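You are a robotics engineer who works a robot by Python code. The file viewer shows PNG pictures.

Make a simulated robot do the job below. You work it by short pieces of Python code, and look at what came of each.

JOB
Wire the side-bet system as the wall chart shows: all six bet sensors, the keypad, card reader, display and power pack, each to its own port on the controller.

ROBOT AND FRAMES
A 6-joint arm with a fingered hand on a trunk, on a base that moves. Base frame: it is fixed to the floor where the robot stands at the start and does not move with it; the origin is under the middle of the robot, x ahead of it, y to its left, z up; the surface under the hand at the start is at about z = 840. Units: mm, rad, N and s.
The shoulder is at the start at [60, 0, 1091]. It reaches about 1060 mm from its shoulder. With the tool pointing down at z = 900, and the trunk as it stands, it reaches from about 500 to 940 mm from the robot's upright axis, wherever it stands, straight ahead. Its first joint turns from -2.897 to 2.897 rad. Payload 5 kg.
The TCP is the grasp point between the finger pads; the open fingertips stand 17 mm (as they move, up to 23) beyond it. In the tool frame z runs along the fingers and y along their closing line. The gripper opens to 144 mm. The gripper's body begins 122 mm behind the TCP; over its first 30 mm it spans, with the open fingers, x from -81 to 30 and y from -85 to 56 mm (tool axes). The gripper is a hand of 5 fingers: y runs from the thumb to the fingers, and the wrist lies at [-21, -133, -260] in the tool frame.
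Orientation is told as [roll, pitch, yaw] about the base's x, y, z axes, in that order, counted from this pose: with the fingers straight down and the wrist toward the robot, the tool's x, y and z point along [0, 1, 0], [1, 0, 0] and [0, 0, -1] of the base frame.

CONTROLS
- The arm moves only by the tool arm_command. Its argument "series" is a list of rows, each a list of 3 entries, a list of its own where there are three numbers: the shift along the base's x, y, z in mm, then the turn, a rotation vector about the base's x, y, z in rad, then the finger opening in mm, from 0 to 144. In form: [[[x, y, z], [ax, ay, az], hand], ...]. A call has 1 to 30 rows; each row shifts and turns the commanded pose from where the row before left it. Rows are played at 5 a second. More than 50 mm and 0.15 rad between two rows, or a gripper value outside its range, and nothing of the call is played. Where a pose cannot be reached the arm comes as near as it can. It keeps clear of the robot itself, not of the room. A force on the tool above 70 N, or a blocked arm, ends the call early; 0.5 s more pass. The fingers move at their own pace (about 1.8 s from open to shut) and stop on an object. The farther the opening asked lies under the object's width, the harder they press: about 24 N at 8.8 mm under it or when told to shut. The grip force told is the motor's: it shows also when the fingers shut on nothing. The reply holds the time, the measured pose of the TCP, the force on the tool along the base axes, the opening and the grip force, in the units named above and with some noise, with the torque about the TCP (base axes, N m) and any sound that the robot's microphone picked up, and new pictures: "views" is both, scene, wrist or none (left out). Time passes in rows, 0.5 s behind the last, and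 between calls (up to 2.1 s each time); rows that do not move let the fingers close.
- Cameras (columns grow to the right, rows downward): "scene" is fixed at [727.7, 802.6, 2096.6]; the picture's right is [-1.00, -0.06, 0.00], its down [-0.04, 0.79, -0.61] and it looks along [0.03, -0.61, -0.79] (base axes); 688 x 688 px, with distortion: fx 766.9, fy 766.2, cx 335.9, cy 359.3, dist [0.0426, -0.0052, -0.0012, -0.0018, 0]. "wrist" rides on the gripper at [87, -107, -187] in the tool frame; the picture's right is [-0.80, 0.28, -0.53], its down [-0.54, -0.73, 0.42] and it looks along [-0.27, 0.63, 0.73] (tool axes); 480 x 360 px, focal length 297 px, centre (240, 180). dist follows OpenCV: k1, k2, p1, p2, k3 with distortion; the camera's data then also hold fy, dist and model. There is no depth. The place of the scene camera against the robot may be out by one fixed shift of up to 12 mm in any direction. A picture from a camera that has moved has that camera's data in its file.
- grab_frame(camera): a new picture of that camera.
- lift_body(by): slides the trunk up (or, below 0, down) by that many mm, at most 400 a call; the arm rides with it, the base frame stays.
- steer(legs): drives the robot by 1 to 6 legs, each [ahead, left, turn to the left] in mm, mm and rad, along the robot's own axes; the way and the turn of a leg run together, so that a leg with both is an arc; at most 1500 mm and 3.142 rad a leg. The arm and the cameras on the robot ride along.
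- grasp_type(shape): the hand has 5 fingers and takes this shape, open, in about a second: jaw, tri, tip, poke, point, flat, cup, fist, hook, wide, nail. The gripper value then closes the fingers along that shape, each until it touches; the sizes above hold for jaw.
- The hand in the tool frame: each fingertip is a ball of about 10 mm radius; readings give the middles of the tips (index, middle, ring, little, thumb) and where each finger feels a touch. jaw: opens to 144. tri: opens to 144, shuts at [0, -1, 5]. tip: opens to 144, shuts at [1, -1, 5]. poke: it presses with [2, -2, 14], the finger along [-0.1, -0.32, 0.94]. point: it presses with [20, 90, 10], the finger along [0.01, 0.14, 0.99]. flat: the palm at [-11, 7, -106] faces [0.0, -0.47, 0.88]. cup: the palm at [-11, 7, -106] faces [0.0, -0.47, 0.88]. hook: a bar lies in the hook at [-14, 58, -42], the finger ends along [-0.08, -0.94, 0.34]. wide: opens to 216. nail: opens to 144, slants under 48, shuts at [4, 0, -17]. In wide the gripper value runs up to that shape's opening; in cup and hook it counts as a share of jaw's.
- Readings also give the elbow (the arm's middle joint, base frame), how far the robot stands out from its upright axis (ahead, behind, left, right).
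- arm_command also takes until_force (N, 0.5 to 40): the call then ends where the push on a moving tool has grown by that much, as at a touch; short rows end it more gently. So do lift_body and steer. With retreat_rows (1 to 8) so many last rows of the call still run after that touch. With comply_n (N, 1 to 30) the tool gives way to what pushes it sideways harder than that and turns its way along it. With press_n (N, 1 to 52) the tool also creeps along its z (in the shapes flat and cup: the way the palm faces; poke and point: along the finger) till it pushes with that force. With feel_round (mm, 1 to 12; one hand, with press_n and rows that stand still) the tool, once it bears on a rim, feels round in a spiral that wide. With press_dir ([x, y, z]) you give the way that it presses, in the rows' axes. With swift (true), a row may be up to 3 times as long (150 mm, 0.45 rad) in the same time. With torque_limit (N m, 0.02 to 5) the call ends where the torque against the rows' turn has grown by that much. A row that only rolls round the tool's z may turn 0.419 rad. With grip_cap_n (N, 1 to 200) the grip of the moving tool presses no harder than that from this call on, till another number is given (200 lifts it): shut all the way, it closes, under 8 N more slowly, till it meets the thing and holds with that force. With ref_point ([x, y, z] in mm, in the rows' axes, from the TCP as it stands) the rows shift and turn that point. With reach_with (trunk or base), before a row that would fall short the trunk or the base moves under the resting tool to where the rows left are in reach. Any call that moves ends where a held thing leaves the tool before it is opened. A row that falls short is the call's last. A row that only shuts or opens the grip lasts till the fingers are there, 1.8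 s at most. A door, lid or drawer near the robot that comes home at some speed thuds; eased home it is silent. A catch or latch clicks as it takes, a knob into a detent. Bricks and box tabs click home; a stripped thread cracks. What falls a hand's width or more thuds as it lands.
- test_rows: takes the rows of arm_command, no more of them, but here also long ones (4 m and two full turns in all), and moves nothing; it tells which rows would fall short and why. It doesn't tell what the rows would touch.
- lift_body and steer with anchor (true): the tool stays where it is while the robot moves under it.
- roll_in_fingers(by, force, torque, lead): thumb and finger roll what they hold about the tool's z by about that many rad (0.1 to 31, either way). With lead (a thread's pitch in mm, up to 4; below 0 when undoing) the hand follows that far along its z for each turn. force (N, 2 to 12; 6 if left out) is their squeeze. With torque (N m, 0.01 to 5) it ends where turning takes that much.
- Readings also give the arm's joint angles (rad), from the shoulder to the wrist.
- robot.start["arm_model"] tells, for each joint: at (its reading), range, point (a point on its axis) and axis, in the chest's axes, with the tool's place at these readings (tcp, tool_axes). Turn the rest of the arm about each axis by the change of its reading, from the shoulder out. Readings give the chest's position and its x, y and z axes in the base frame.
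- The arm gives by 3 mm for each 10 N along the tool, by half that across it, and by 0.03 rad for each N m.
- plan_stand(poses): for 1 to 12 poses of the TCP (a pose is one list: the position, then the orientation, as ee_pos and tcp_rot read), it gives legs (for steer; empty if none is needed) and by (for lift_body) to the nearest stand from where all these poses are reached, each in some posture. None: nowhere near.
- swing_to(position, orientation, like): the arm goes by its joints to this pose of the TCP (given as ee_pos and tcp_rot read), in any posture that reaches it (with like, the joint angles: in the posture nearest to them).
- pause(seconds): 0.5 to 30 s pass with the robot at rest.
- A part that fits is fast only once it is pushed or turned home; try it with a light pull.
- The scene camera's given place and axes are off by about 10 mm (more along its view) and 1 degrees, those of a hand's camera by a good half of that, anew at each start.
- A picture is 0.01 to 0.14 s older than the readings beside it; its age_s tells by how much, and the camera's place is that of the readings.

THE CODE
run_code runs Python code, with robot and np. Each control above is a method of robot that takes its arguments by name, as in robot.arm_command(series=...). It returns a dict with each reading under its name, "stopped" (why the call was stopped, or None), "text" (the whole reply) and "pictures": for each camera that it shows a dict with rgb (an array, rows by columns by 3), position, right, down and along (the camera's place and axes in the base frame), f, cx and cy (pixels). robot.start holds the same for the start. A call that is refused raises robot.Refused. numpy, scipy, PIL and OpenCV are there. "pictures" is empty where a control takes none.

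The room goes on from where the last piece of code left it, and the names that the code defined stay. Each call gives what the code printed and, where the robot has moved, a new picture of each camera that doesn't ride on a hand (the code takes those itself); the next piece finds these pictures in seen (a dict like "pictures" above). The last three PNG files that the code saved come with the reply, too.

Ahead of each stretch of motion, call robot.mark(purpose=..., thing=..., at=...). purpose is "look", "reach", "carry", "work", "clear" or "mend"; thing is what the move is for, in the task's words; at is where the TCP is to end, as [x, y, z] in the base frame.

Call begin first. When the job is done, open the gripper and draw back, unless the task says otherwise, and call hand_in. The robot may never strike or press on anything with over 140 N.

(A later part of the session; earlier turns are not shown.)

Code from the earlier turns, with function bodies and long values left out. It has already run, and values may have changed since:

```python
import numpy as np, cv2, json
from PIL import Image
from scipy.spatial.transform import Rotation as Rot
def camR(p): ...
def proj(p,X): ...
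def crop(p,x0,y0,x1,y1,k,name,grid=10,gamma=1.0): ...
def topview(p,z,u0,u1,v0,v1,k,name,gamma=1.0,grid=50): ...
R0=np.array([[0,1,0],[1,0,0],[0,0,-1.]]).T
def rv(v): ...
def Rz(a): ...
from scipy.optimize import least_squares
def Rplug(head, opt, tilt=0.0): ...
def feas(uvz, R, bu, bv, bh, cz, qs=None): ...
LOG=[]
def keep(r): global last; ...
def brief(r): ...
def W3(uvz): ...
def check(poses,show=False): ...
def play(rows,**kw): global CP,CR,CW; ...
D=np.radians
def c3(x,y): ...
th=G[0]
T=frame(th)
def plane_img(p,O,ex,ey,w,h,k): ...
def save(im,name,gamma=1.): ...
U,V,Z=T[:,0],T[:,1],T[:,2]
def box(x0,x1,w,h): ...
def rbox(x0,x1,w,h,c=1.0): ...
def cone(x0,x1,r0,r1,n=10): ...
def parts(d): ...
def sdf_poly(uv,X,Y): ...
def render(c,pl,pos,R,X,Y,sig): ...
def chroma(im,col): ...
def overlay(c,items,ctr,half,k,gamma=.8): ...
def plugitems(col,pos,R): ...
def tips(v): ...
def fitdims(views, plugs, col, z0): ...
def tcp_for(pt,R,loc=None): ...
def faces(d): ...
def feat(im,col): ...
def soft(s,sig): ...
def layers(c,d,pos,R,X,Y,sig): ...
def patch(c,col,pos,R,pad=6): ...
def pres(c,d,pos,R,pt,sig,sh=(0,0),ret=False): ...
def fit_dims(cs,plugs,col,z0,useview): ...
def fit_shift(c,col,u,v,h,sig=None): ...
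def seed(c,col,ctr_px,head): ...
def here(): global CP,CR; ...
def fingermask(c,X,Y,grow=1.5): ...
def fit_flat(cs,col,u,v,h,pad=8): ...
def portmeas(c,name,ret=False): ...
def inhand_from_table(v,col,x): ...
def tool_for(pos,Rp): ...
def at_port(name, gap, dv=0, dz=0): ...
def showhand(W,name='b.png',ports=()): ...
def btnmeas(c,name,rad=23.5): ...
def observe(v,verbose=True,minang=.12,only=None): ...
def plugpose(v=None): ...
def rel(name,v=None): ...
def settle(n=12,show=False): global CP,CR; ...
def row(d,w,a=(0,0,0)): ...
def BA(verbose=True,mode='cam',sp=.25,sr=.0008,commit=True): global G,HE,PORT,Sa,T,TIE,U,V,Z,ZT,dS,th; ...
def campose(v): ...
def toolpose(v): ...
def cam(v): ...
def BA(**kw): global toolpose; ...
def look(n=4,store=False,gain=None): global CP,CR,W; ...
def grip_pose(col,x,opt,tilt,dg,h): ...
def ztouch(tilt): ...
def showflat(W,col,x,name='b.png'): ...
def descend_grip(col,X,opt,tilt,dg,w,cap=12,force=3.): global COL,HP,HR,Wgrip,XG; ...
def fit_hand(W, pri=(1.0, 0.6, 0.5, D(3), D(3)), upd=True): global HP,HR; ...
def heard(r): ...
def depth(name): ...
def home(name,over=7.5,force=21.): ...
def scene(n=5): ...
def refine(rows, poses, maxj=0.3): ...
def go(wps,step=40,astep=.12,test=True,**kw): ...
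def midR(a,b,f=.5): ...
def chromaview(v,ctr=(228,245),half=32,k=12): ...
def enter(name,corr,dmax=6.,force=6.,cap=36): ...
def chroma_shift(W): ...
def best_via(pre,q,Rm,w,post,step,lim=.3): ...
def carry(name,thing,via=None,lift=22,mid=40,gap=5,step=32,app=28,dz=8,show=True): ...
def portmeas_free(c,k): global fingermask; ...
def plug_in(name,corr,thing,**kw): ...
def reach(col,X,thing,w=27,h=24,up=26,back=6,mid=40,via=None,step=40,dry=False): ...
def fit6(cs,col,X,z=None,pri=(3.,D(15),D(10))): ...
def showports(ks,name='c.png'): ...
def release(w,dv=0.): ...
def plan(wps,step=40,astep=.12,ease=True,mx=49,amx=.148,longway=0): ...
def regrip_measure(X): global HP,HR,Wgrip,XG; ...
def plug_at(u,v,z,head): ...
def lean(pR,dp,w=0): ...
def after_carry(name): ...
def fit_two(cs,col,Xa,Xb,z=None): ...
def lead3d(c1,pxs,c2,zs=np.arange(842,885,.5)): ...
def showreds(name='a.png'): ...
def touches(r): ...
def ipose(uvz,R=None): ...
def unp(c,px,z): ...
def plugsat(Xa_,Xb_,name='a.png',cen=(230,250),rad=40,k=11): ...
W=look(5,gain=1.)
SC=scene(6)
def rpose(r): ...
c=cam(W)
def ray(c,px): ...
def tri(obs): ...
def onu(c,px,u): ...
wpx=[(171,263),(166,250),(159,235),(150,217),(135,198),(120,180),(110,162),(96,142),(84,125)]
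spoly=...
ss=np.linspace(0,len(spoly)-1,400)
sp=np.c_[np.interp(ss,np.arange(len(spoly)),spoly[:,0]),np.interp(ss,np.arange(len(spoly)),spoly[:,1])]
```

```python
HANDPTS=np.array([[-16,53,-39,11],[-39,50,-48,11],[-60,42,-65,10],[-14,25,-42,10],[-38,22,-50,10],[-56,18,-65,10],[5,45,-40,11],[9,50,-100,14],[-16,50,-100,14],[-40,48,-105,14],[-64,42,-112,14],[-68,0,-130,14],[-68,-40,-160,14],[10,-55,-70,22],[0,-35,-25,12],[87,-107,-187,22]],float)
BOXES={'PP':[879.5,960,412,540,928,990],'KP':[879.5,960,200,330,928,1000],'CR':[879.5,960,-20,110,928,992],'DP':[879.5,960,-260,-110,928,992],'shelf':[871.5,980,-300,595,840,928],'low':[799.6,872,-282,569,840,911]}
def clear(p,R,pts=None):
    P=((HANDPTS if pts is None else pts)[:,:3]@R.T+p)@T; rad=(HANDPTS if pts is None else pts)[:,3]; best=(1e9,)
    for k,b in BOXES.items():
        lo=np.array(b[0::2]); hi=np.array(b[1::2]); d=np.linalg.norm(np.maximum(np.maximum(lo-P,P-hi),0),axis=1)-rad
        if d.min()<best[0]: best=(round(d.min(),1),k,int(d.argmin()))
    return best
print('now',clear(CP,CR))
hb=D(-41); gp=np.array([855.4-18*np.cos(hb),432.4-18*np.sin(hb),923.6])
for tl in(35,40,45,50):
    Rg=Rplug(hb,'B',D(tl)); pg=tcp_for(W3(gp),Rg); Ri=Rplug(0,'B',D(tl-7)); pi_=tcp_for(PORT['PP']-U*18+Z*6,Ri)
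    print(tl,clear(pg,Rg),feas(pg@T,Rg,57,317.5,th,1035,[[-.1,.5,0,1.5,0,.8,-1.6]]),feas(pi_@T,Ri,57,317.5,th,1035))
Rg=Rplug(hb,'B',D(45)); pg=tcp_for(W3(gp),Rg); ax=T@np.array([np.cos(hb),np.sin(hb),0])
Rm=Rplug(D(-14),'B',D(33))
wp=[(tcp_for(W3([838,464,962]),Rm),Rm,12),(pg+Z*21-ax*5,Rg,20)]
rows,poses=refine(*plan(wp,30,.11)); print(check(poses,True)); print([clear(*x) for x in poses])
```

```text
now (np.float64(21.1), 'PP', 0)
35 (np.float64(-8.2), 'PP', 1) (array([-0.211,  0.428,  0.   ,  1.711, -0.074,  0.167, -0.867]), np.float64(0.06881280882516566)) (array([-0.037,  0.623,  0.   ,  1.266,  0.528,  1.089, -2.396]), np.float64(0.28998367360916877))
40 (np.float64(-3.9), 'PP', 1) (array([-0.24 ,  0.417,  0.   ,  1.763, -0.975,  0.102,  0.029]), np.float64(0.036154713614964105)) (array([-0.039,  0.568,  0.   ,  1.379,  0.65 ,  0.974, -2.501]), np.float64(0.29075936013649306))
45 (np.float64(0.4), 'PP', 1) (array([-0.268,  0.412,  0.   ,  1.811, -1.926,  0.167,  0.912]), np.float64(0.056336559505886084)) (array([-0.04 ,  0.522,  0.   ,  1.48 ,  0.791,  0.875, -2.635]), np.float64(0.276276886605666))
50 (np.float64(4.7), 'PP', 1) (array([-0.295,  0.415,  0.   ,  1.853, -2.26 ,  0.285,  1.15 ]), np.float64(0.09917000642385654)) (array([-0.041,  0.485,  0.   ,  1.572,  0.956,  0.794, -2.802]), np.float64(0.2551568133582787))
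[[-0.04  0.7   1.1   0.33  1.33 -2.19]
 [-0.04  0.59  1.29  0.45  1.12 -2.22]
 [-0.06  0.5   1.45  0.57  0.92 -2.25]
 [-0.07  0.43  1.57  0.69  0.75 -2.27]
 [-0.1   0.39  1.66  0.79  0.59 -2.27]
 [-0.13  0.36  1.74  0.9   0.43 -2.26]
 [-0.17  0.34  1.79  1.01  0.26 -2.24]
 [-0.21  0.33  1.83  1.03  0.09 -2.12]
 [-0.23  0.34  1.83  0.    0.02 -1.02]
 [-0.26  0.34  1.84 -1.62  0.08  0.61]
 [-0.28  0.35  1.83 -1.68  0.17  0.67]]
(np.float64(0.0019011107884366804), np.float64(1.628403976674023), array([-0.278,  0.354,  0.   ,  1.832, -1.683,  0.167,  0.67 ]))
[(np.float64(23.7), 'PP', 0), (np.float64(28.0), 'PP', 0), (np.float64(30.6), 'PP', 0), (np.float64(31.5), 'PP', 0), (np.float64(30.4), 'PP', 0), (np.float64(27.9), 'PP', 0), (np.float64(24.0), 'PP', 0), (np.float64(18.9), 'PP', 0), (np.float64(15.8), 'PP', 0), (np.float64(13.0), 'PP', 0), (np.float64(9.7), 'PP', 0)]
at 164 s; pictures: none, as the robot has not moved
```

```python
for cz in(880,930,980,1035,1090,1140):
  for tl,hd in((45,-41),(48,-41),(42,-33)):
    Rg=Rplug(D(hd),'B',D(tl)); pg=tcp_for(W3(gp),Rg); Ri=Rplug(0,'B',D(tl-7)); pi_=tcp_for(PORT['PP']-U*18+Z*6,Ri)
    a=feas(pg@T,Rg,57,317.5,th,cz,[[-.1,.5,0,1.5,0,.8,-1.6]]); b=feas(pi_@T,Ri,57,317.5,th,cz)
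    print(cz,tl,hd,clear(pg,Rg)[0],a and (a[0].round(2),round(a[1],2)),b and b[0].round(2))
```

```text
880 45 -41 0.4 (array([-0.27,  0.25,  0.  ,  1.63, -0.54,  0.38, -0.61]), np.float64(0.14)) [-0.04  0.44  0.    1.21  0.48  1.13 -2.36]
880 48 -41 3.0 (array([-0.28,  0.24,  0.  ,  1.67, -0.73,  0.34, -0.43]), np.float64(0.12)) [-0.04  0.41  0.    1.29  0.54  1.06 -2.41]
880 42 -33 4.0 (array([-0.2 ,  0.25,  0.  ,  1.61,  0.06,  0.41, -1.28]), np.float64(0.16)) [-0.04  0.49  0.    1.14  0.41  1.21 -2.31]
930 45 -41 0.4 (array([-0.27,  0.29,  0.  ,  1.71, -0.71,  0.26, -0.37]), np.float64(0.1)) [-0.04  0.45  0.    1.32  0.57  1.04 -2.43]
930 48 -41 3.0 (array([-0.28,  0.28,  0.  ,  1.74, -1.02,  0.25, -0.08]), np.float64(0.09)) [-0.04  0.42  0.    1.39  0.65  0.97 -2.5 ]
930 42 -33 4.0 (array([-0.2 ,  0.28,  0.  ,  1.69,  0.17,  0.28, -1.33]), np.float64(0.11)) [-0.04  0.49  0.    1.25  0.5   1.11 -2.38]
980 45 -41 0.4 (array([-0.27,  0.34,  0.  ,  1.77, -1.13,  0.18,  0.1 ]), np.float64(0.06)) [-0.04  0.48  0.    1.41  0.67  0.95 -2.52]
980 48 -41 3.0 (array([-0.28,  0.34,  0.  ,  1.8 , -1.54,  0.2 ,  0.48]), np.float64(0.07)) [-0.04  0.45  0.    1.47  0.76  0.89 -2.6 ]
980 42 -33 4.0 (array([-0.2 ,  0.33,  0.  ,  1.75,  0.4 ,  0.16, -1.5 ]), np.float64(0.06)) [-0.04  0.51  0.    1.34  0.6   1.02 -2.45]
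1035 45 -41 0.4 (array([-0.27,  0.41,  0.  ,  1.81, -1.93,  0.17,  0.91]), np.float64(0.06)) [-0.04  0.52  0.    1.48  0.79  0.87 -2.64]
1035 48 -41 3.0 (array([-0.28,  0.41,  0.  ,  1.84, -2.16,  0.24,  1.09]), np.float64(0.08)) [-0.04  0.5   0.    1.54  0.89  0.82 -2.73]
1035 42 -33 4.0 (array([-0.2 ,  0.4 ,  0.  ,  1.8 ,  1.47,  0.07, -2.53]), np.float64(0.02)) [-0.04  0.55  0.    1.42  0.7   0.93 -2.55]
1090 45 -41 0.4 (array([-0.27,  0.5 ,  0.  ,  1.83,  0.78, -0.24, -1.58]), np.float64(0.09)) [-0.04  0.58  0.    1.53  0.92  0.81 -2.76]
1090 48 -41 3.0 (array([-0.28,  0.51,  0.  ,  1.86,  0.77, -0.32, -1.55]), np.float64(0.12)) [-0.04  0.56  0.    1.58  1.02  0.77 -2.88]
1090 42 -33 4.0 None [-0.04  0.61  0.    1.47  0.82  0.86 -2.66]
1140 45 -41 0.4 (array([-0.27,  0.59,  0.  ,  1.84,  0.59, -0.33, -1.34]), np.float64(0.13)) [-0.04  0.65  0.    1.55  1.04  0.77 -2.89]
1140 48 -41 3.0 (array([-0.28,  0.6 ,  0.  ,  1.86,  0.63, -0.41, -1.35]), np.float64(0.16)) None
1140 42 -33 4.0 None [-0.04  0.67  0.    1.5   0.93  0.81 -2.77]
at 164 s; pictures: none, as the robot has not moved
```

```python
hb=D(-41); TL=D(46); Rg=Rplug(hb,'B',TL); pg=tcp_for(W3(gp),Rg)
robot.mark(purpose="mend",thing="red power plug that slipped onto seat 2's sensor",at=pg.round().tolist())
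r=keep(robot.lift_body(by=-135,anchor=True)); brief(r); print(r['chest position'],r['joint angles'], r.get('heard'))
look(2,gain=1.)
Rm=Rplug(D(-14),'B',D(33))
wp=[(tcp_for(W3([838,464,962]),Rm),Rm,12),(pg+Z*21-ax*4,Rg,20)]
rows,poses=refine(*plan(wp,30,.11)); print(check(poses,True)); print(min(clear(*x) for x in poses))
crop(W,0,0,480,360,3,'a.png',20,.7)
```

```text
t 164.7 uvz [847.7 475.8 970.6] rot [-0.217, -0.009, 1.183] F(uvz) [ 0.2  0.2 -0.4] w 0.0 g 16.2 stop the held thing left the tool; the commanded pose is now the measured one
[171.1, 277.4, 1034.7] [-0.033, 0.77, 0.0, 0.976, 0.272, 1.445, -2.183] None
[[-0.04  0.7   1.1   0.33  1.33 -2.19]
 [-0.04  0.58  1.3   0.46  1.11 -2.22]
 [-0.06  0.5   1.45  0.58  0.92 -2.24]
 [-0.07  0.43  1.57  0.69  0.74 -2.26]
 [-0.1   0.39  1.67  0.8   0.58 -2.27]
 [-0.13  0.36  1.74  0.92  0.42 -2.27]
 [-0.17  0.34  1.8   1.04  0.25 -2.27]
 [-0.21  0.33  1.83  1.16  0.07 -2.24]
 [-0.26  0.34  1.84  1.36 -0.1  -2.29]
 [-0.28  0.36  1.84  1.43 -0.18 -2.28]]
(np.float64(9.898181808541342e-05), np.float64(0.21429665707023315), array([-0.282,  0.356,  0.   ,  1.839,  1.432, -0.182, -2.278]))
(np.float64(9.5), 'PP', 0)
at 165 s; pictures: scene, a.png
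```

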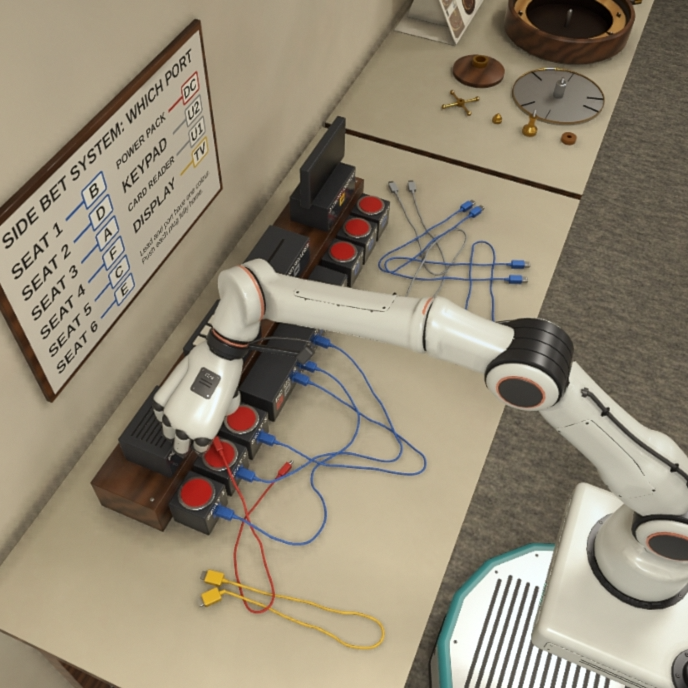

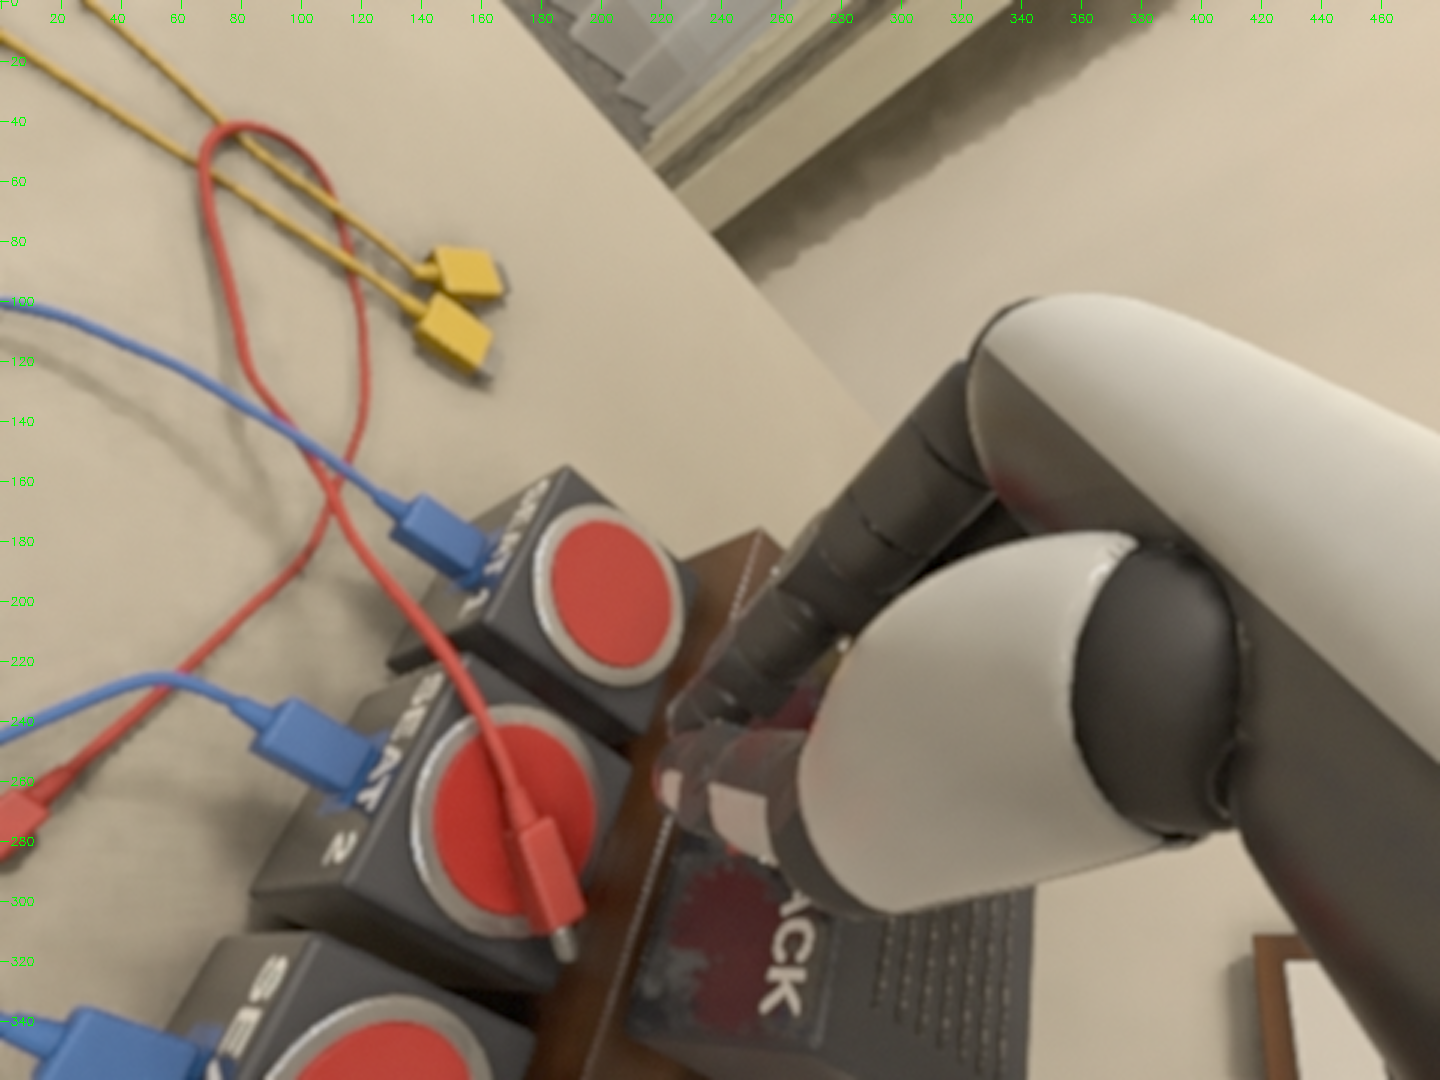

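```python
r=keep(robot.lift_body(by=-135,anchor=True)); brief(r); print(r['chest position'],r['joint angles'], r.get('heard'))
look(2,gain=1.)
rows,poses=refine(*plan(wp,30,.11)); er=check(poses,True); print(er); print(min(clear(*x) for x in poses))
if r['chest position'][2]<910 and er[1]<.45:
    r=go(wp,30,.11); print(r.get('touch'))
    W=look(5,store=True); print('err',((toolpose(W)[0]-CP)@T).round(1),(tips(W)@T).round(1)); crop(W,0,0,480,360,3,'a.png',20,.7)
```

```text
t 167.3 uvz [846.5 476.2 970.5] rot [-0.217, -0.009, 1.183] F(uvz) [-0.3 -0.2 -0.6] w 0.0 g 15.6 stop None
[170.4, 279.5, 900.2] [-0.033, 0.859, 0.0, 0.492, 0.051, 1.855, -2.108] None
[[-0.03  0.73  0.72  0.13  1.68 -2.11]
 [-0.04  0.56  1.    0.24  1.41 -2.09]
 [-0.05  0.45  1.2   0.33  1.2  -2.07]
 [-0.07  0.36  1.34  0.39  1.01 -2.03]
 [-0.09  0.3   1.45  0.42  0.84 -1.97]
 [-0.13  0.25  1.54  0.42  0.67 -1.86]
 [-0.16  0.22  1.61  0.33  0.52 -1.67]
 [-0.19  0.21  1.63  0.23  0.45 -1.52]
 [-0.21  0.21  1.65  0.09  0.39 -1.33]
 [-0.23  0.21  1.67 -0.12  0.35 -1.08]
 [-0.26  0.21  1.67 -0.36  0.34 -0.8 ]
 [-0.28  0.22  1.67 -0.61  0.36 -0.54]]
(np.float64(5.74376945641461e-05), np.float64(0.2797133608675766), array([-0.278,  0.218,  0.   ,  1.673, -0.607,  0.361, -0.538]))
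(np.float64(9.5), 'PP', 0)
t 170.2 uvz [837.4 449.8 948.6] rot [-0.802, 0.003, 0.501] F(uvz) [ 0.6  0.  -0.2] w 21.3 g 0.0 stop None
None
err [-0.6 -0.5 -0.2] [[851.1 462.2 943.8]
 [823.8 430.8 944.3]]
at 170 s; pictures: scene, a.png
```

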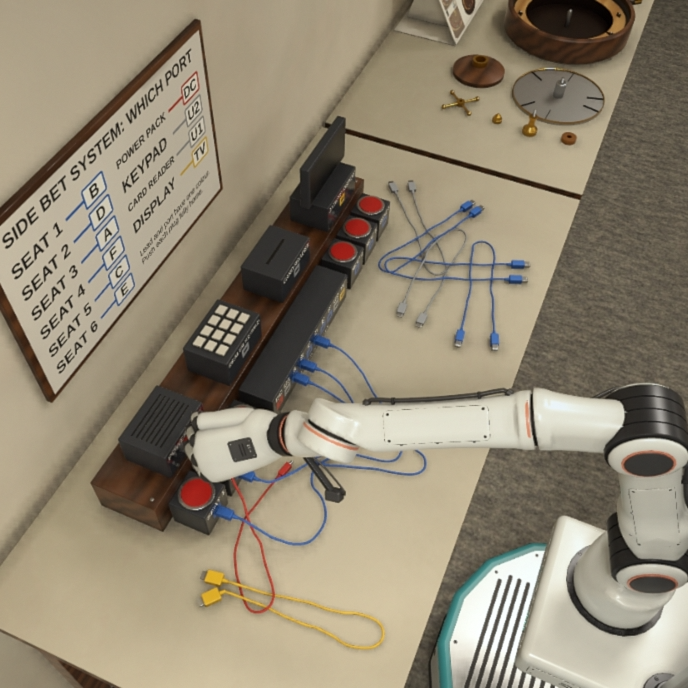

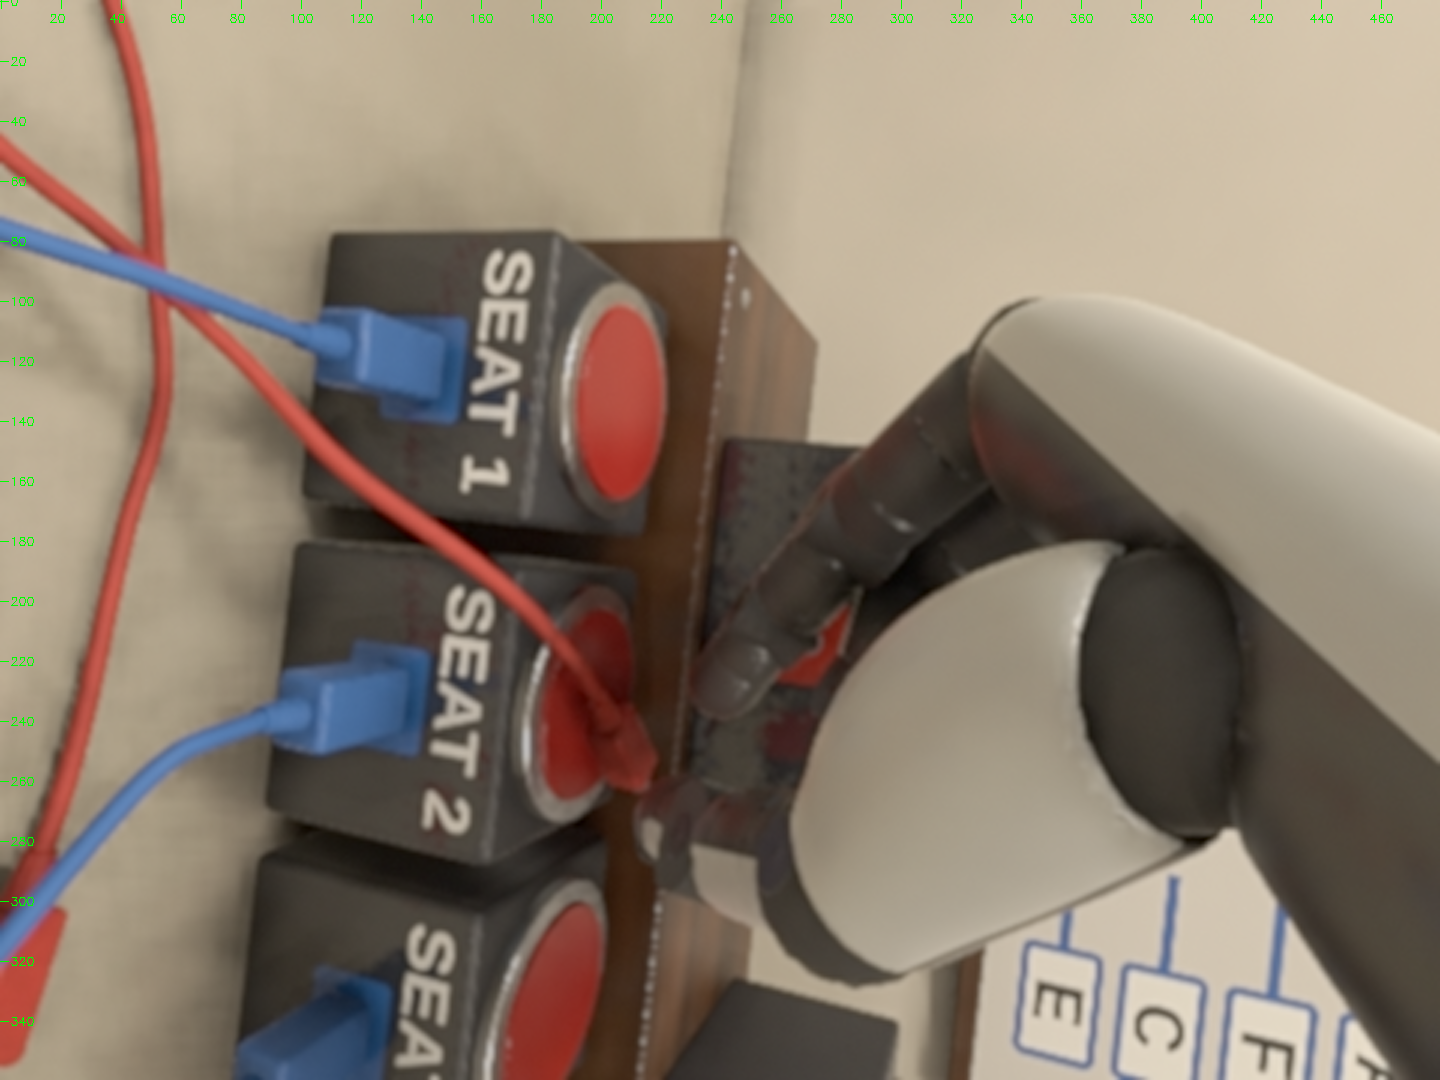

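```python
Wa=c  # earlier wrist camera (from above)
def pose6(x): return W3(x[:3]),Rz(th+x[3])@rv([0,x[4],0])@rv([x[5],0,0])
xp=np.array([855.6,432.6,920.2,D(-41),D(-6.9),0])
def show3(xp,name='a.png'):
    P,R=pose6(xp); it=plugitems('red',P,R); ims=[]
    for cc,rad,k in((Wa,32,9),(cam(W),32,9),(SC,16,18)):
        q=proj(cc,(P-R[:,0]*13)[None])[0]; ims.append(overlay(cc,it,(int(q[0]),int(q[1])),rad,k,.55))
    Image.fromarray(np.hstack(ims)).save(name)
show3(xp); crop(W,180,215,240,275,14,'b.png',10,.5)
```

```text
at 170 s; pictures: a.png, b.png
```

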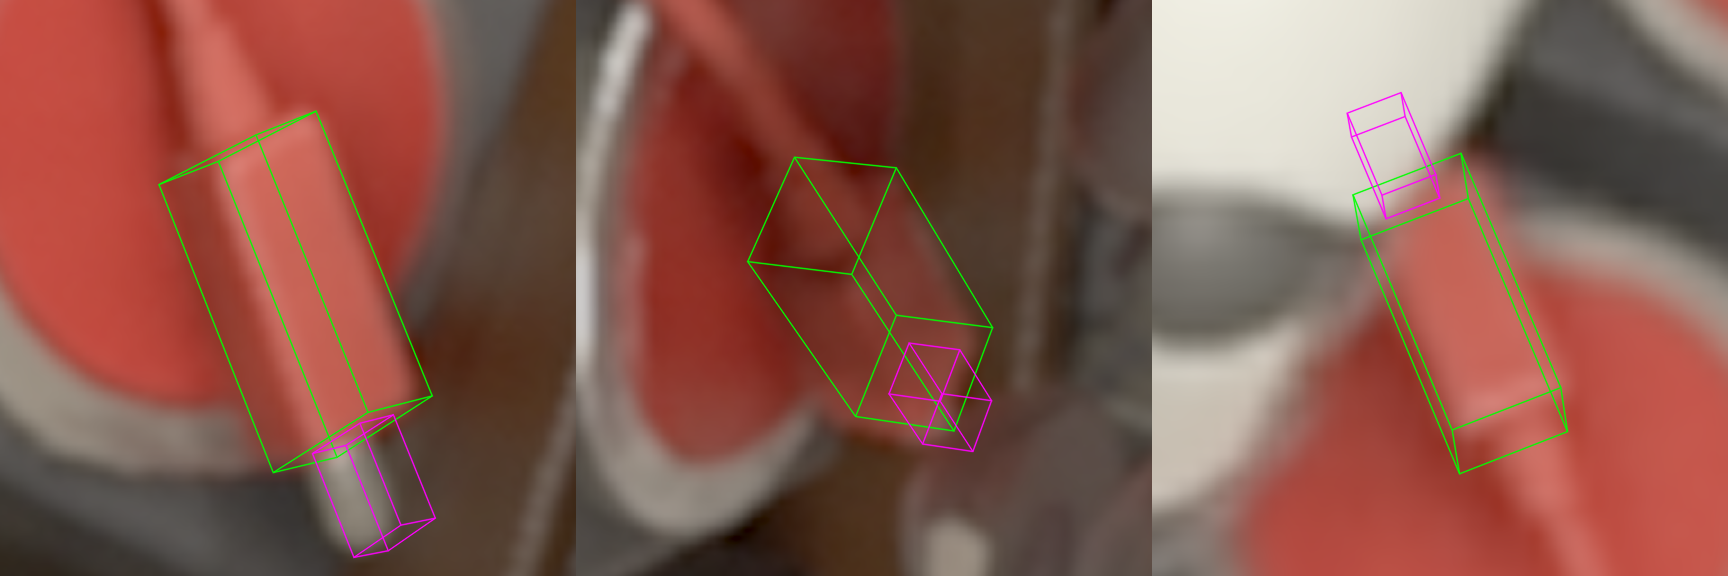

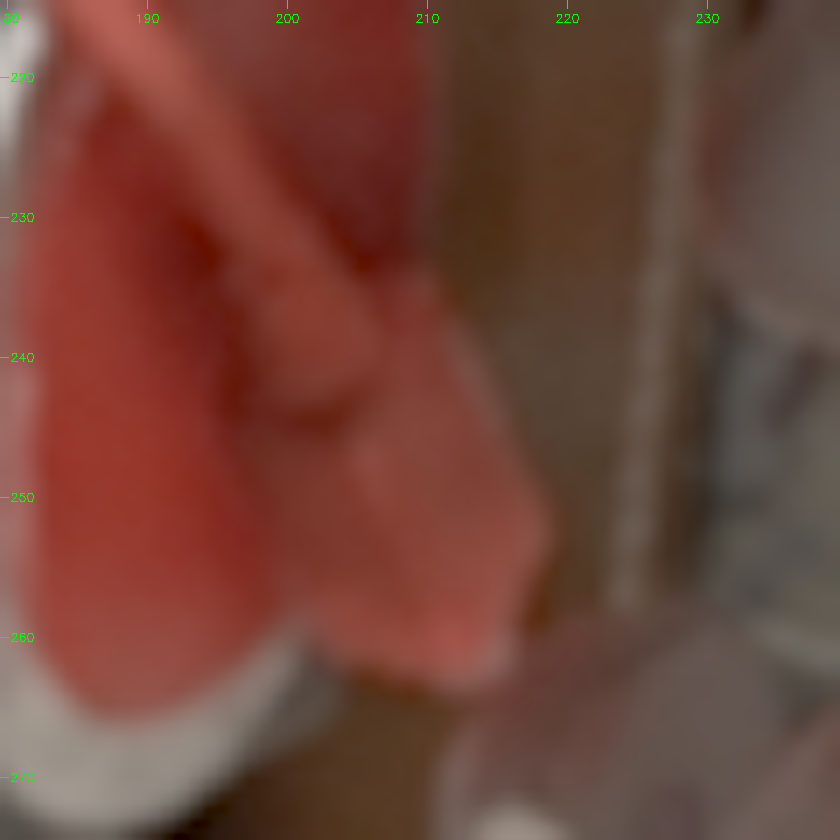

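```python
L_,h_=27.,5.5
cor={'trl':(-L_,h_,h_),'trr':(-L_,-h_,h_),'tfl':(0,h_,h_),'tfr':(0,-h_,h_),'bfr':(0,-h_,-h_),'brr':(-L_,-h_,-h_),'tip':(8.5,0,0),'sr':(-L_-1,0,0)}
obs=[(Wa,'trl',(183.8,272.1)),(Wa,'trr',(172.6,277.8)),(Wa,'tfl',(194.9,302.6)),(Wa,'tfr',(183.4,308.8)),(Wa,'bfr',(176.6,311.4)),(Wa,'tip',(188.4,318.5)),
 (cam(W),'trl',(209.5,232.9)),(cam(W),'tfl',(219.4,252)),(cam(W),'tfr',(214.5,263.8)),(cam(W),'bfr',(202.7,262)),(cam(W),'brr',(196.6,244.5)),(cam(W),'sr',(202.2,239.1)),
 (SC,'trl',(216.4,450.1)),(SC,'trr',(222.2,447.8)),(SC,'tfr',(218.2,435))]
def res(x):
    P,R=pose6(x); return np.concatenate([proj(cc,(P+R@np.array(cor[k],float))[None])[0]-np.array(px) for cc,k,px in obs])
s=least_squares(res,xp,x_scale=[1,1,1,.03,.03,.05]); xp=s.x; print(xp[:3].round(1),np.degrees(xp[3:]).round(1),s.fun.round(1)); show3(xp)
```

```text
[853.9 432.  919.2] [-41.7  -1.5  -4. ] [-0.3 -0.8  0.5 -1.2 -0.5  1.2  0.9  1.6 -0.9  0.   0.1 -0.5  1.6  1.  -0.4 -0.3  1.  -0.5  0.6 -0.2 -2.6 -0.   0.1 -0.7  0.3  0.   0.5 -0.2 -0.8  0.1]
at 170 s; pictures: a.png
```

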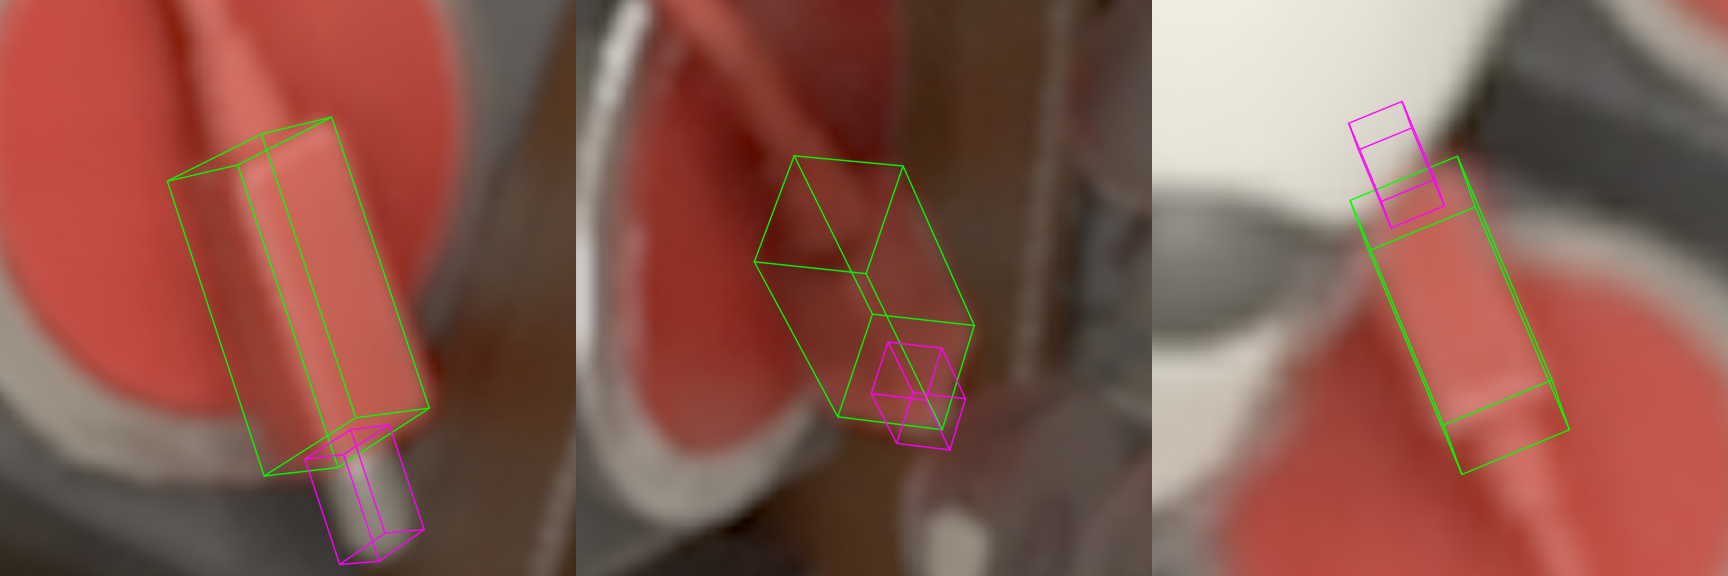

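```python
hb=D(-41.7); XR=np.array([854.5,431.4,918.7,hb,0,0]); Rg=Rplug(hb,'B',TL)
gp=np.array([XR[0]-18*np.cos(hb),XR[1]-18*np.sin(hb),924.0]); look(1,gain=.8)
pg=tcp_for(W3(gp),Rg); print(clear(pg,Rg))
rows,_=plan([(pg+Z*5,Rg,18)],step=10,astep=.08,ease=False)
rows+=[row([0,0,-1.5],18)]*2+[row([0,0,-1.],18)]*2
r=play(rows,until_force=1.8); brief(r); print(r.get('touch'),r.get('heard'))
W=look(3,gain=1.); print((tips(W)@T).round(1)); p,R=toolpose(W)
for t in r.get('touch') or []:
    if t: print(((p+R@np.array(t))@T).round(1))
crop(W,160,190,300,310,7,'a.png',10,.55)
```

```text
(np.float64(1.5), 'PP', 1)
t 172.9 uvz [840.2 447.6 927.3] rot [-0.804, -0.004, 0.49] F(uvz) [-0.7 -0.1  0. ] w 19.1 g 0.0 stop None
None None
[[855.3 459.2 923.8]
 [829.1 428.7 924.5]]
at 173 s; pictures: scene, a.png
```

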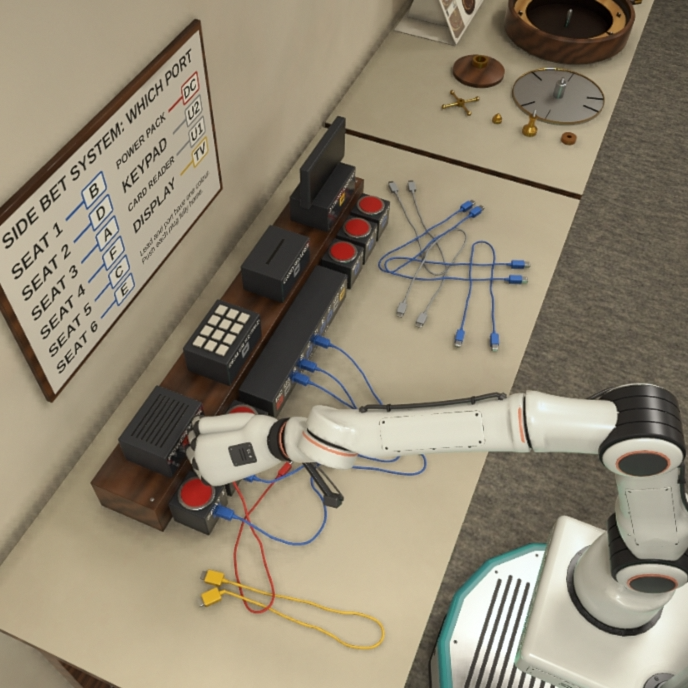

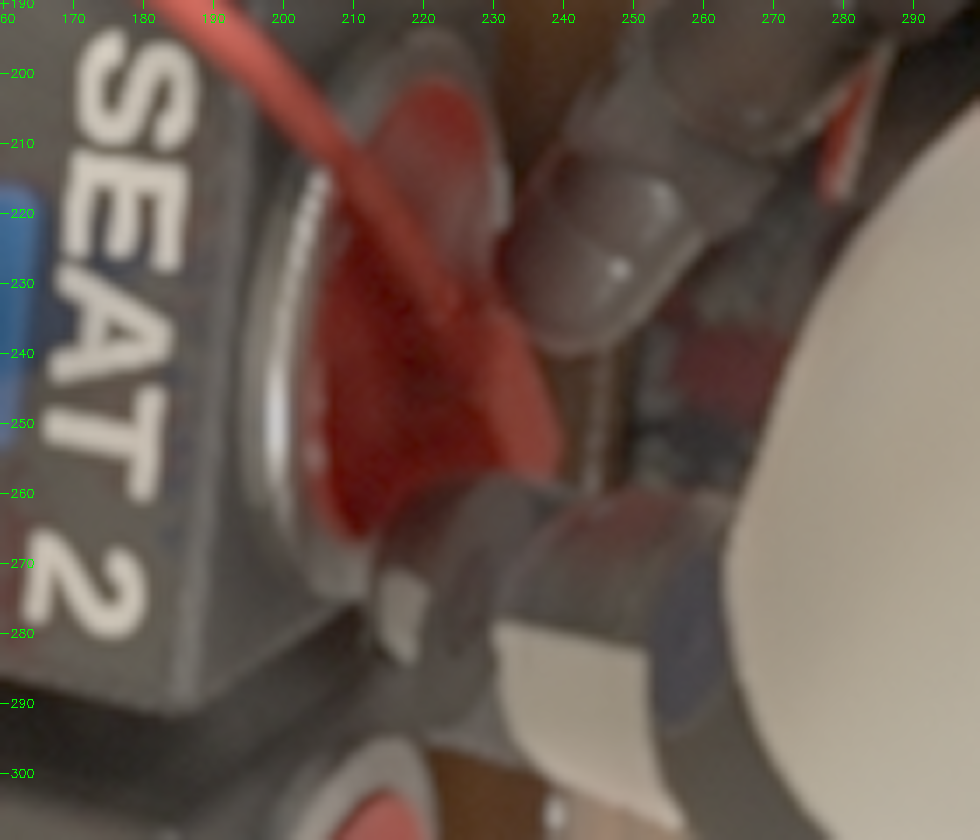

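```python
r=play([row([-.8,-.6,-.7],18),row([0,0,0],0)],grip_cap_n=16); brief(r); print(r.get('touch'),r.get('heard'),r['fingertips'])
Wgrip=look(6,gain=1.); print((tips(W)@T).round(1)); p,R=toolpose(W)
for t in r.get('touch') or []:
    if t: print(((p+R@np.array(t))@T).round(1))
P,Rp=pose6(XR); Image.fromarray(np.hstack([overlay(cam(W),plugitems('red',P,Rp),(226,243),32,12,.45),overlay(cam(W),[],(226,243),32,12,.45)])).save('a.png')
```

```text
t 174.4 uvz [841.  445.5 928.6] rot [-0.806, -0.008, 0.49] F(uvz) [ 1.2 -0.5  3.4] w 6.0 g 15.0 stop None
[[2.2, 7.6, 8.1], None, None, None, [0.6, -6.1, 3.8]] None [[1.2, 12.7, 5.6], [-11.7, -5.9, -75.7], [-35.3, -10.1, -86.2], [-50.8, -10.5, -95.0], [0.2, -14.2, 3.6]]
[[851.3 453.1 923.9]
 [832.8 433.5 925.8]]
[848.7 448.6 921.4]
[838.1 439.6 925.5]
at 175 s; pictures: scene, a.png
```

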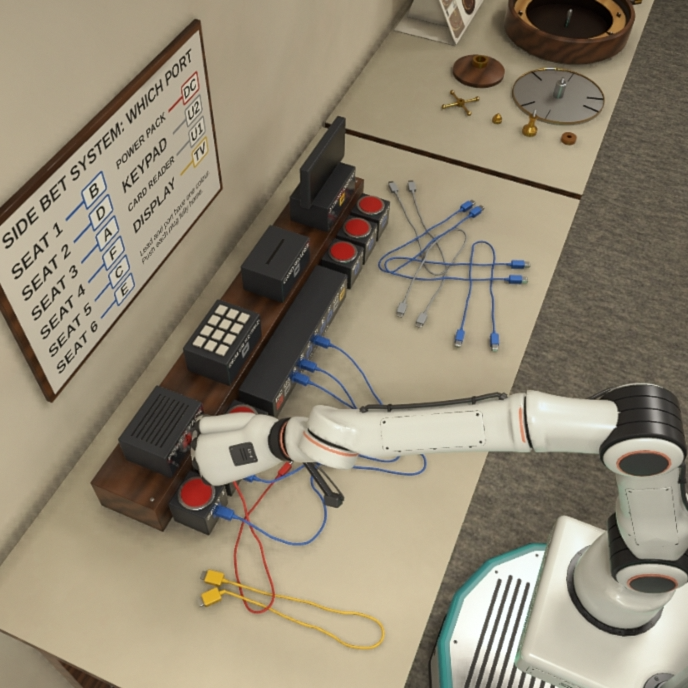

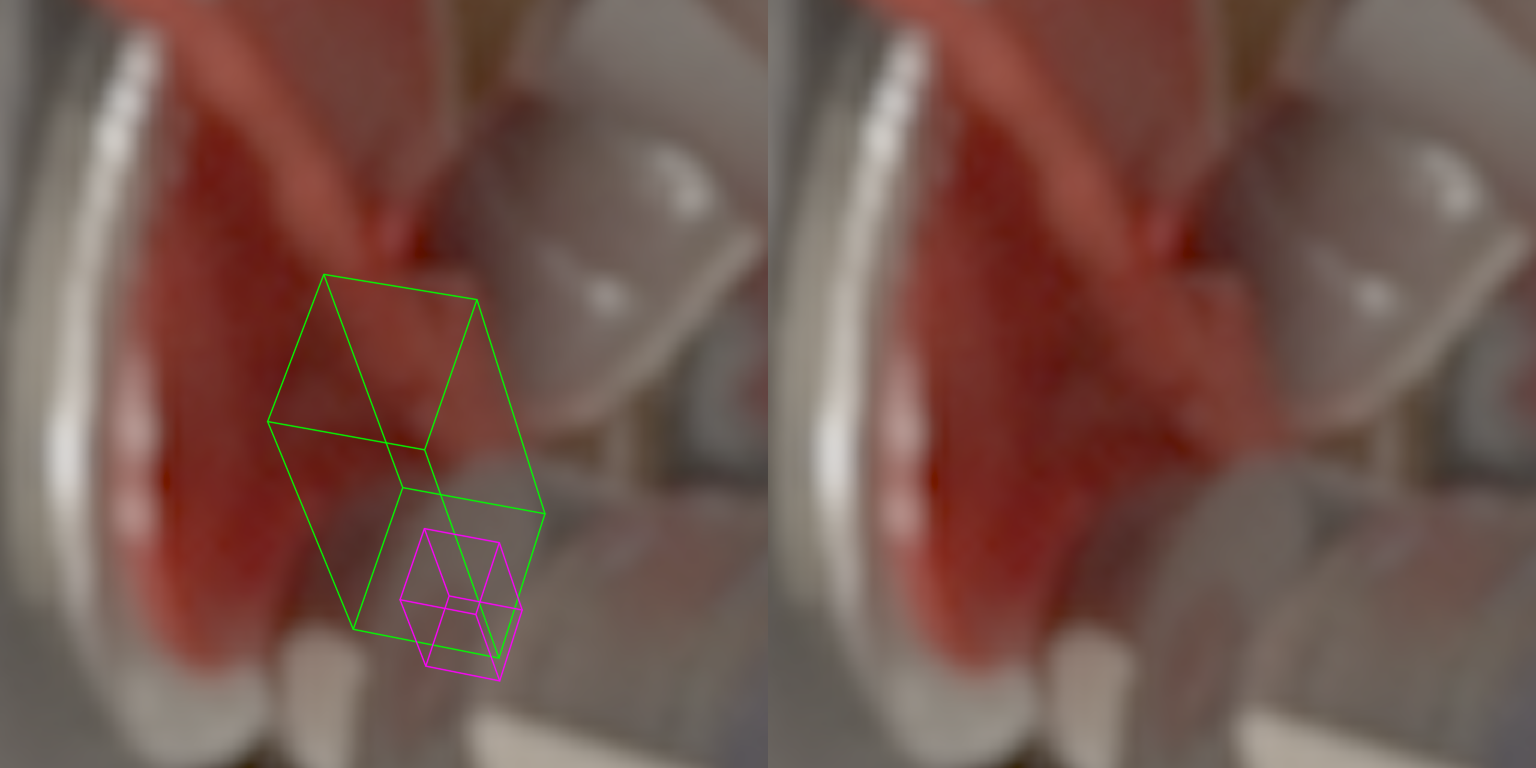

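```python
p,R=toolpose(W); HP=R.T@(P-p); HR=R.T@Rp; print(HP); HP[1]=.7; COL='red'
thing="red power plug to the POWER PACK port"
pe,Re=at_port('PP',5); pm,Rm=at_port('PP',16,dz=2)
q1=plug_at(850,440,936,-37); q2=plug_at(849,462,957,-14)
wp=[(CP+Z*7-U*1.5,CR,0),q1+(0,),q2+(0,),(pm,Rm,0),(pe,Re,0)]
rows,poses=refine(*plan(wp,25,.11)); er=check(poses,True); print(er[:2],[clear(*x)[0] for x in poses])
robot.mark(purpose="carry",thing=thing,at=at_port('PP',-9)[0].round().tolist())
r=go(wp,25,.11); print(r.get('touch'),r['fingertips'])
look(6,store=True); print('err',((toolpose(W)[0]-CP)@T).round(1)); e=rel('PP',W); observe(W)
def showh(name='a.png',ports=('PP',),cen=(232,243),rad=36,k=11,g=.5):
    P,Rp=plugpose(W); it=plugitems(COL,P,Rp)+[('ball',np.r_[PORT[n],2.8],(0,255,255)) for n in ports]
    Image.fromarray(np.hstack([overlay(cam(W),it,cen,rad,k,g),overlay(cam(W),[],cen,rad,k,g)])).save(name)
showh(); crop(W,0,0,480,360,3,'b.png',20,.7)
```

```text
[-6.761 -1.436 21.299]
[[-0.27  0.23  1.69 -0.65  0.33 -0.47]
 [-0.26  0.21  1.7  -0.44  0.3  -0.71]
 [-0.24  0.19  1.71 -0.19  0.29 -0.98]
 [-0.23  0.19  1.71  0.03  0.3  -1.23]
 [-0.21  0.18  1.71  0.23  0.32 -1.47]
 [-0.19  0.18  1.7   0.39  0.36 -1.68]
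 [-0.17  0.18  1.7   0.51  0.4  -1.86]
 [-0.14  0.18  1.68  0.67  0.51 -2.13]
 [-0.1   0.2   1.65  0.74  0.64 -2.34]
 [-0.05  0.24  1.6   0.77  0.81 -2.53]
 [-0.04  0.27  1.55  0.76  0.9  -2.61]
 [-0.03  0.31  1.51  0.75  0.91 -2.61]]
(np.float64(8.56946452473844e-05), np.float64(0.27086042944004496)) [np.float64(7.2), np.float64(14.1), np.float64(19.7), np.float64(23.2), np.float64(27.0), np.float64(30.6), np.float64(34.4), np.float64(41.4), np.float64(48.1), np.float64(54.5), np.float64(51.5), np.float64(40.5)]
t 177.4 uvz [843.4 471.5 966.5] rot [-0.803, -0.004, 1.216] F(uvz) [-0.6 -0.  -0.9] w 5.8 g 7.1 stop None
[[2.2, 5.6, 6.1], None, None, None, [1.6, -6.3, 5.5]] [[1.2, 12.7, 5.6], [-12.3, -2.4, -84.1], [-34.6, -5.7, -93.0], [-51.7, -7.2, -99.9], [1.3, -15.3, 3.3]]
err [-1.6 -1.7 -2.4]
tip-port uvz [-6.64 -1.79 -2.48] roll,pitch,yaw [-0.13  0.08 -0.19]
b2 [ 1.1  0.5 26.2] 0.09 | b1 [ 0.9  0.5 25.7] 0.13 X
at 178 s; pictures: scene, a.png, b.png
```

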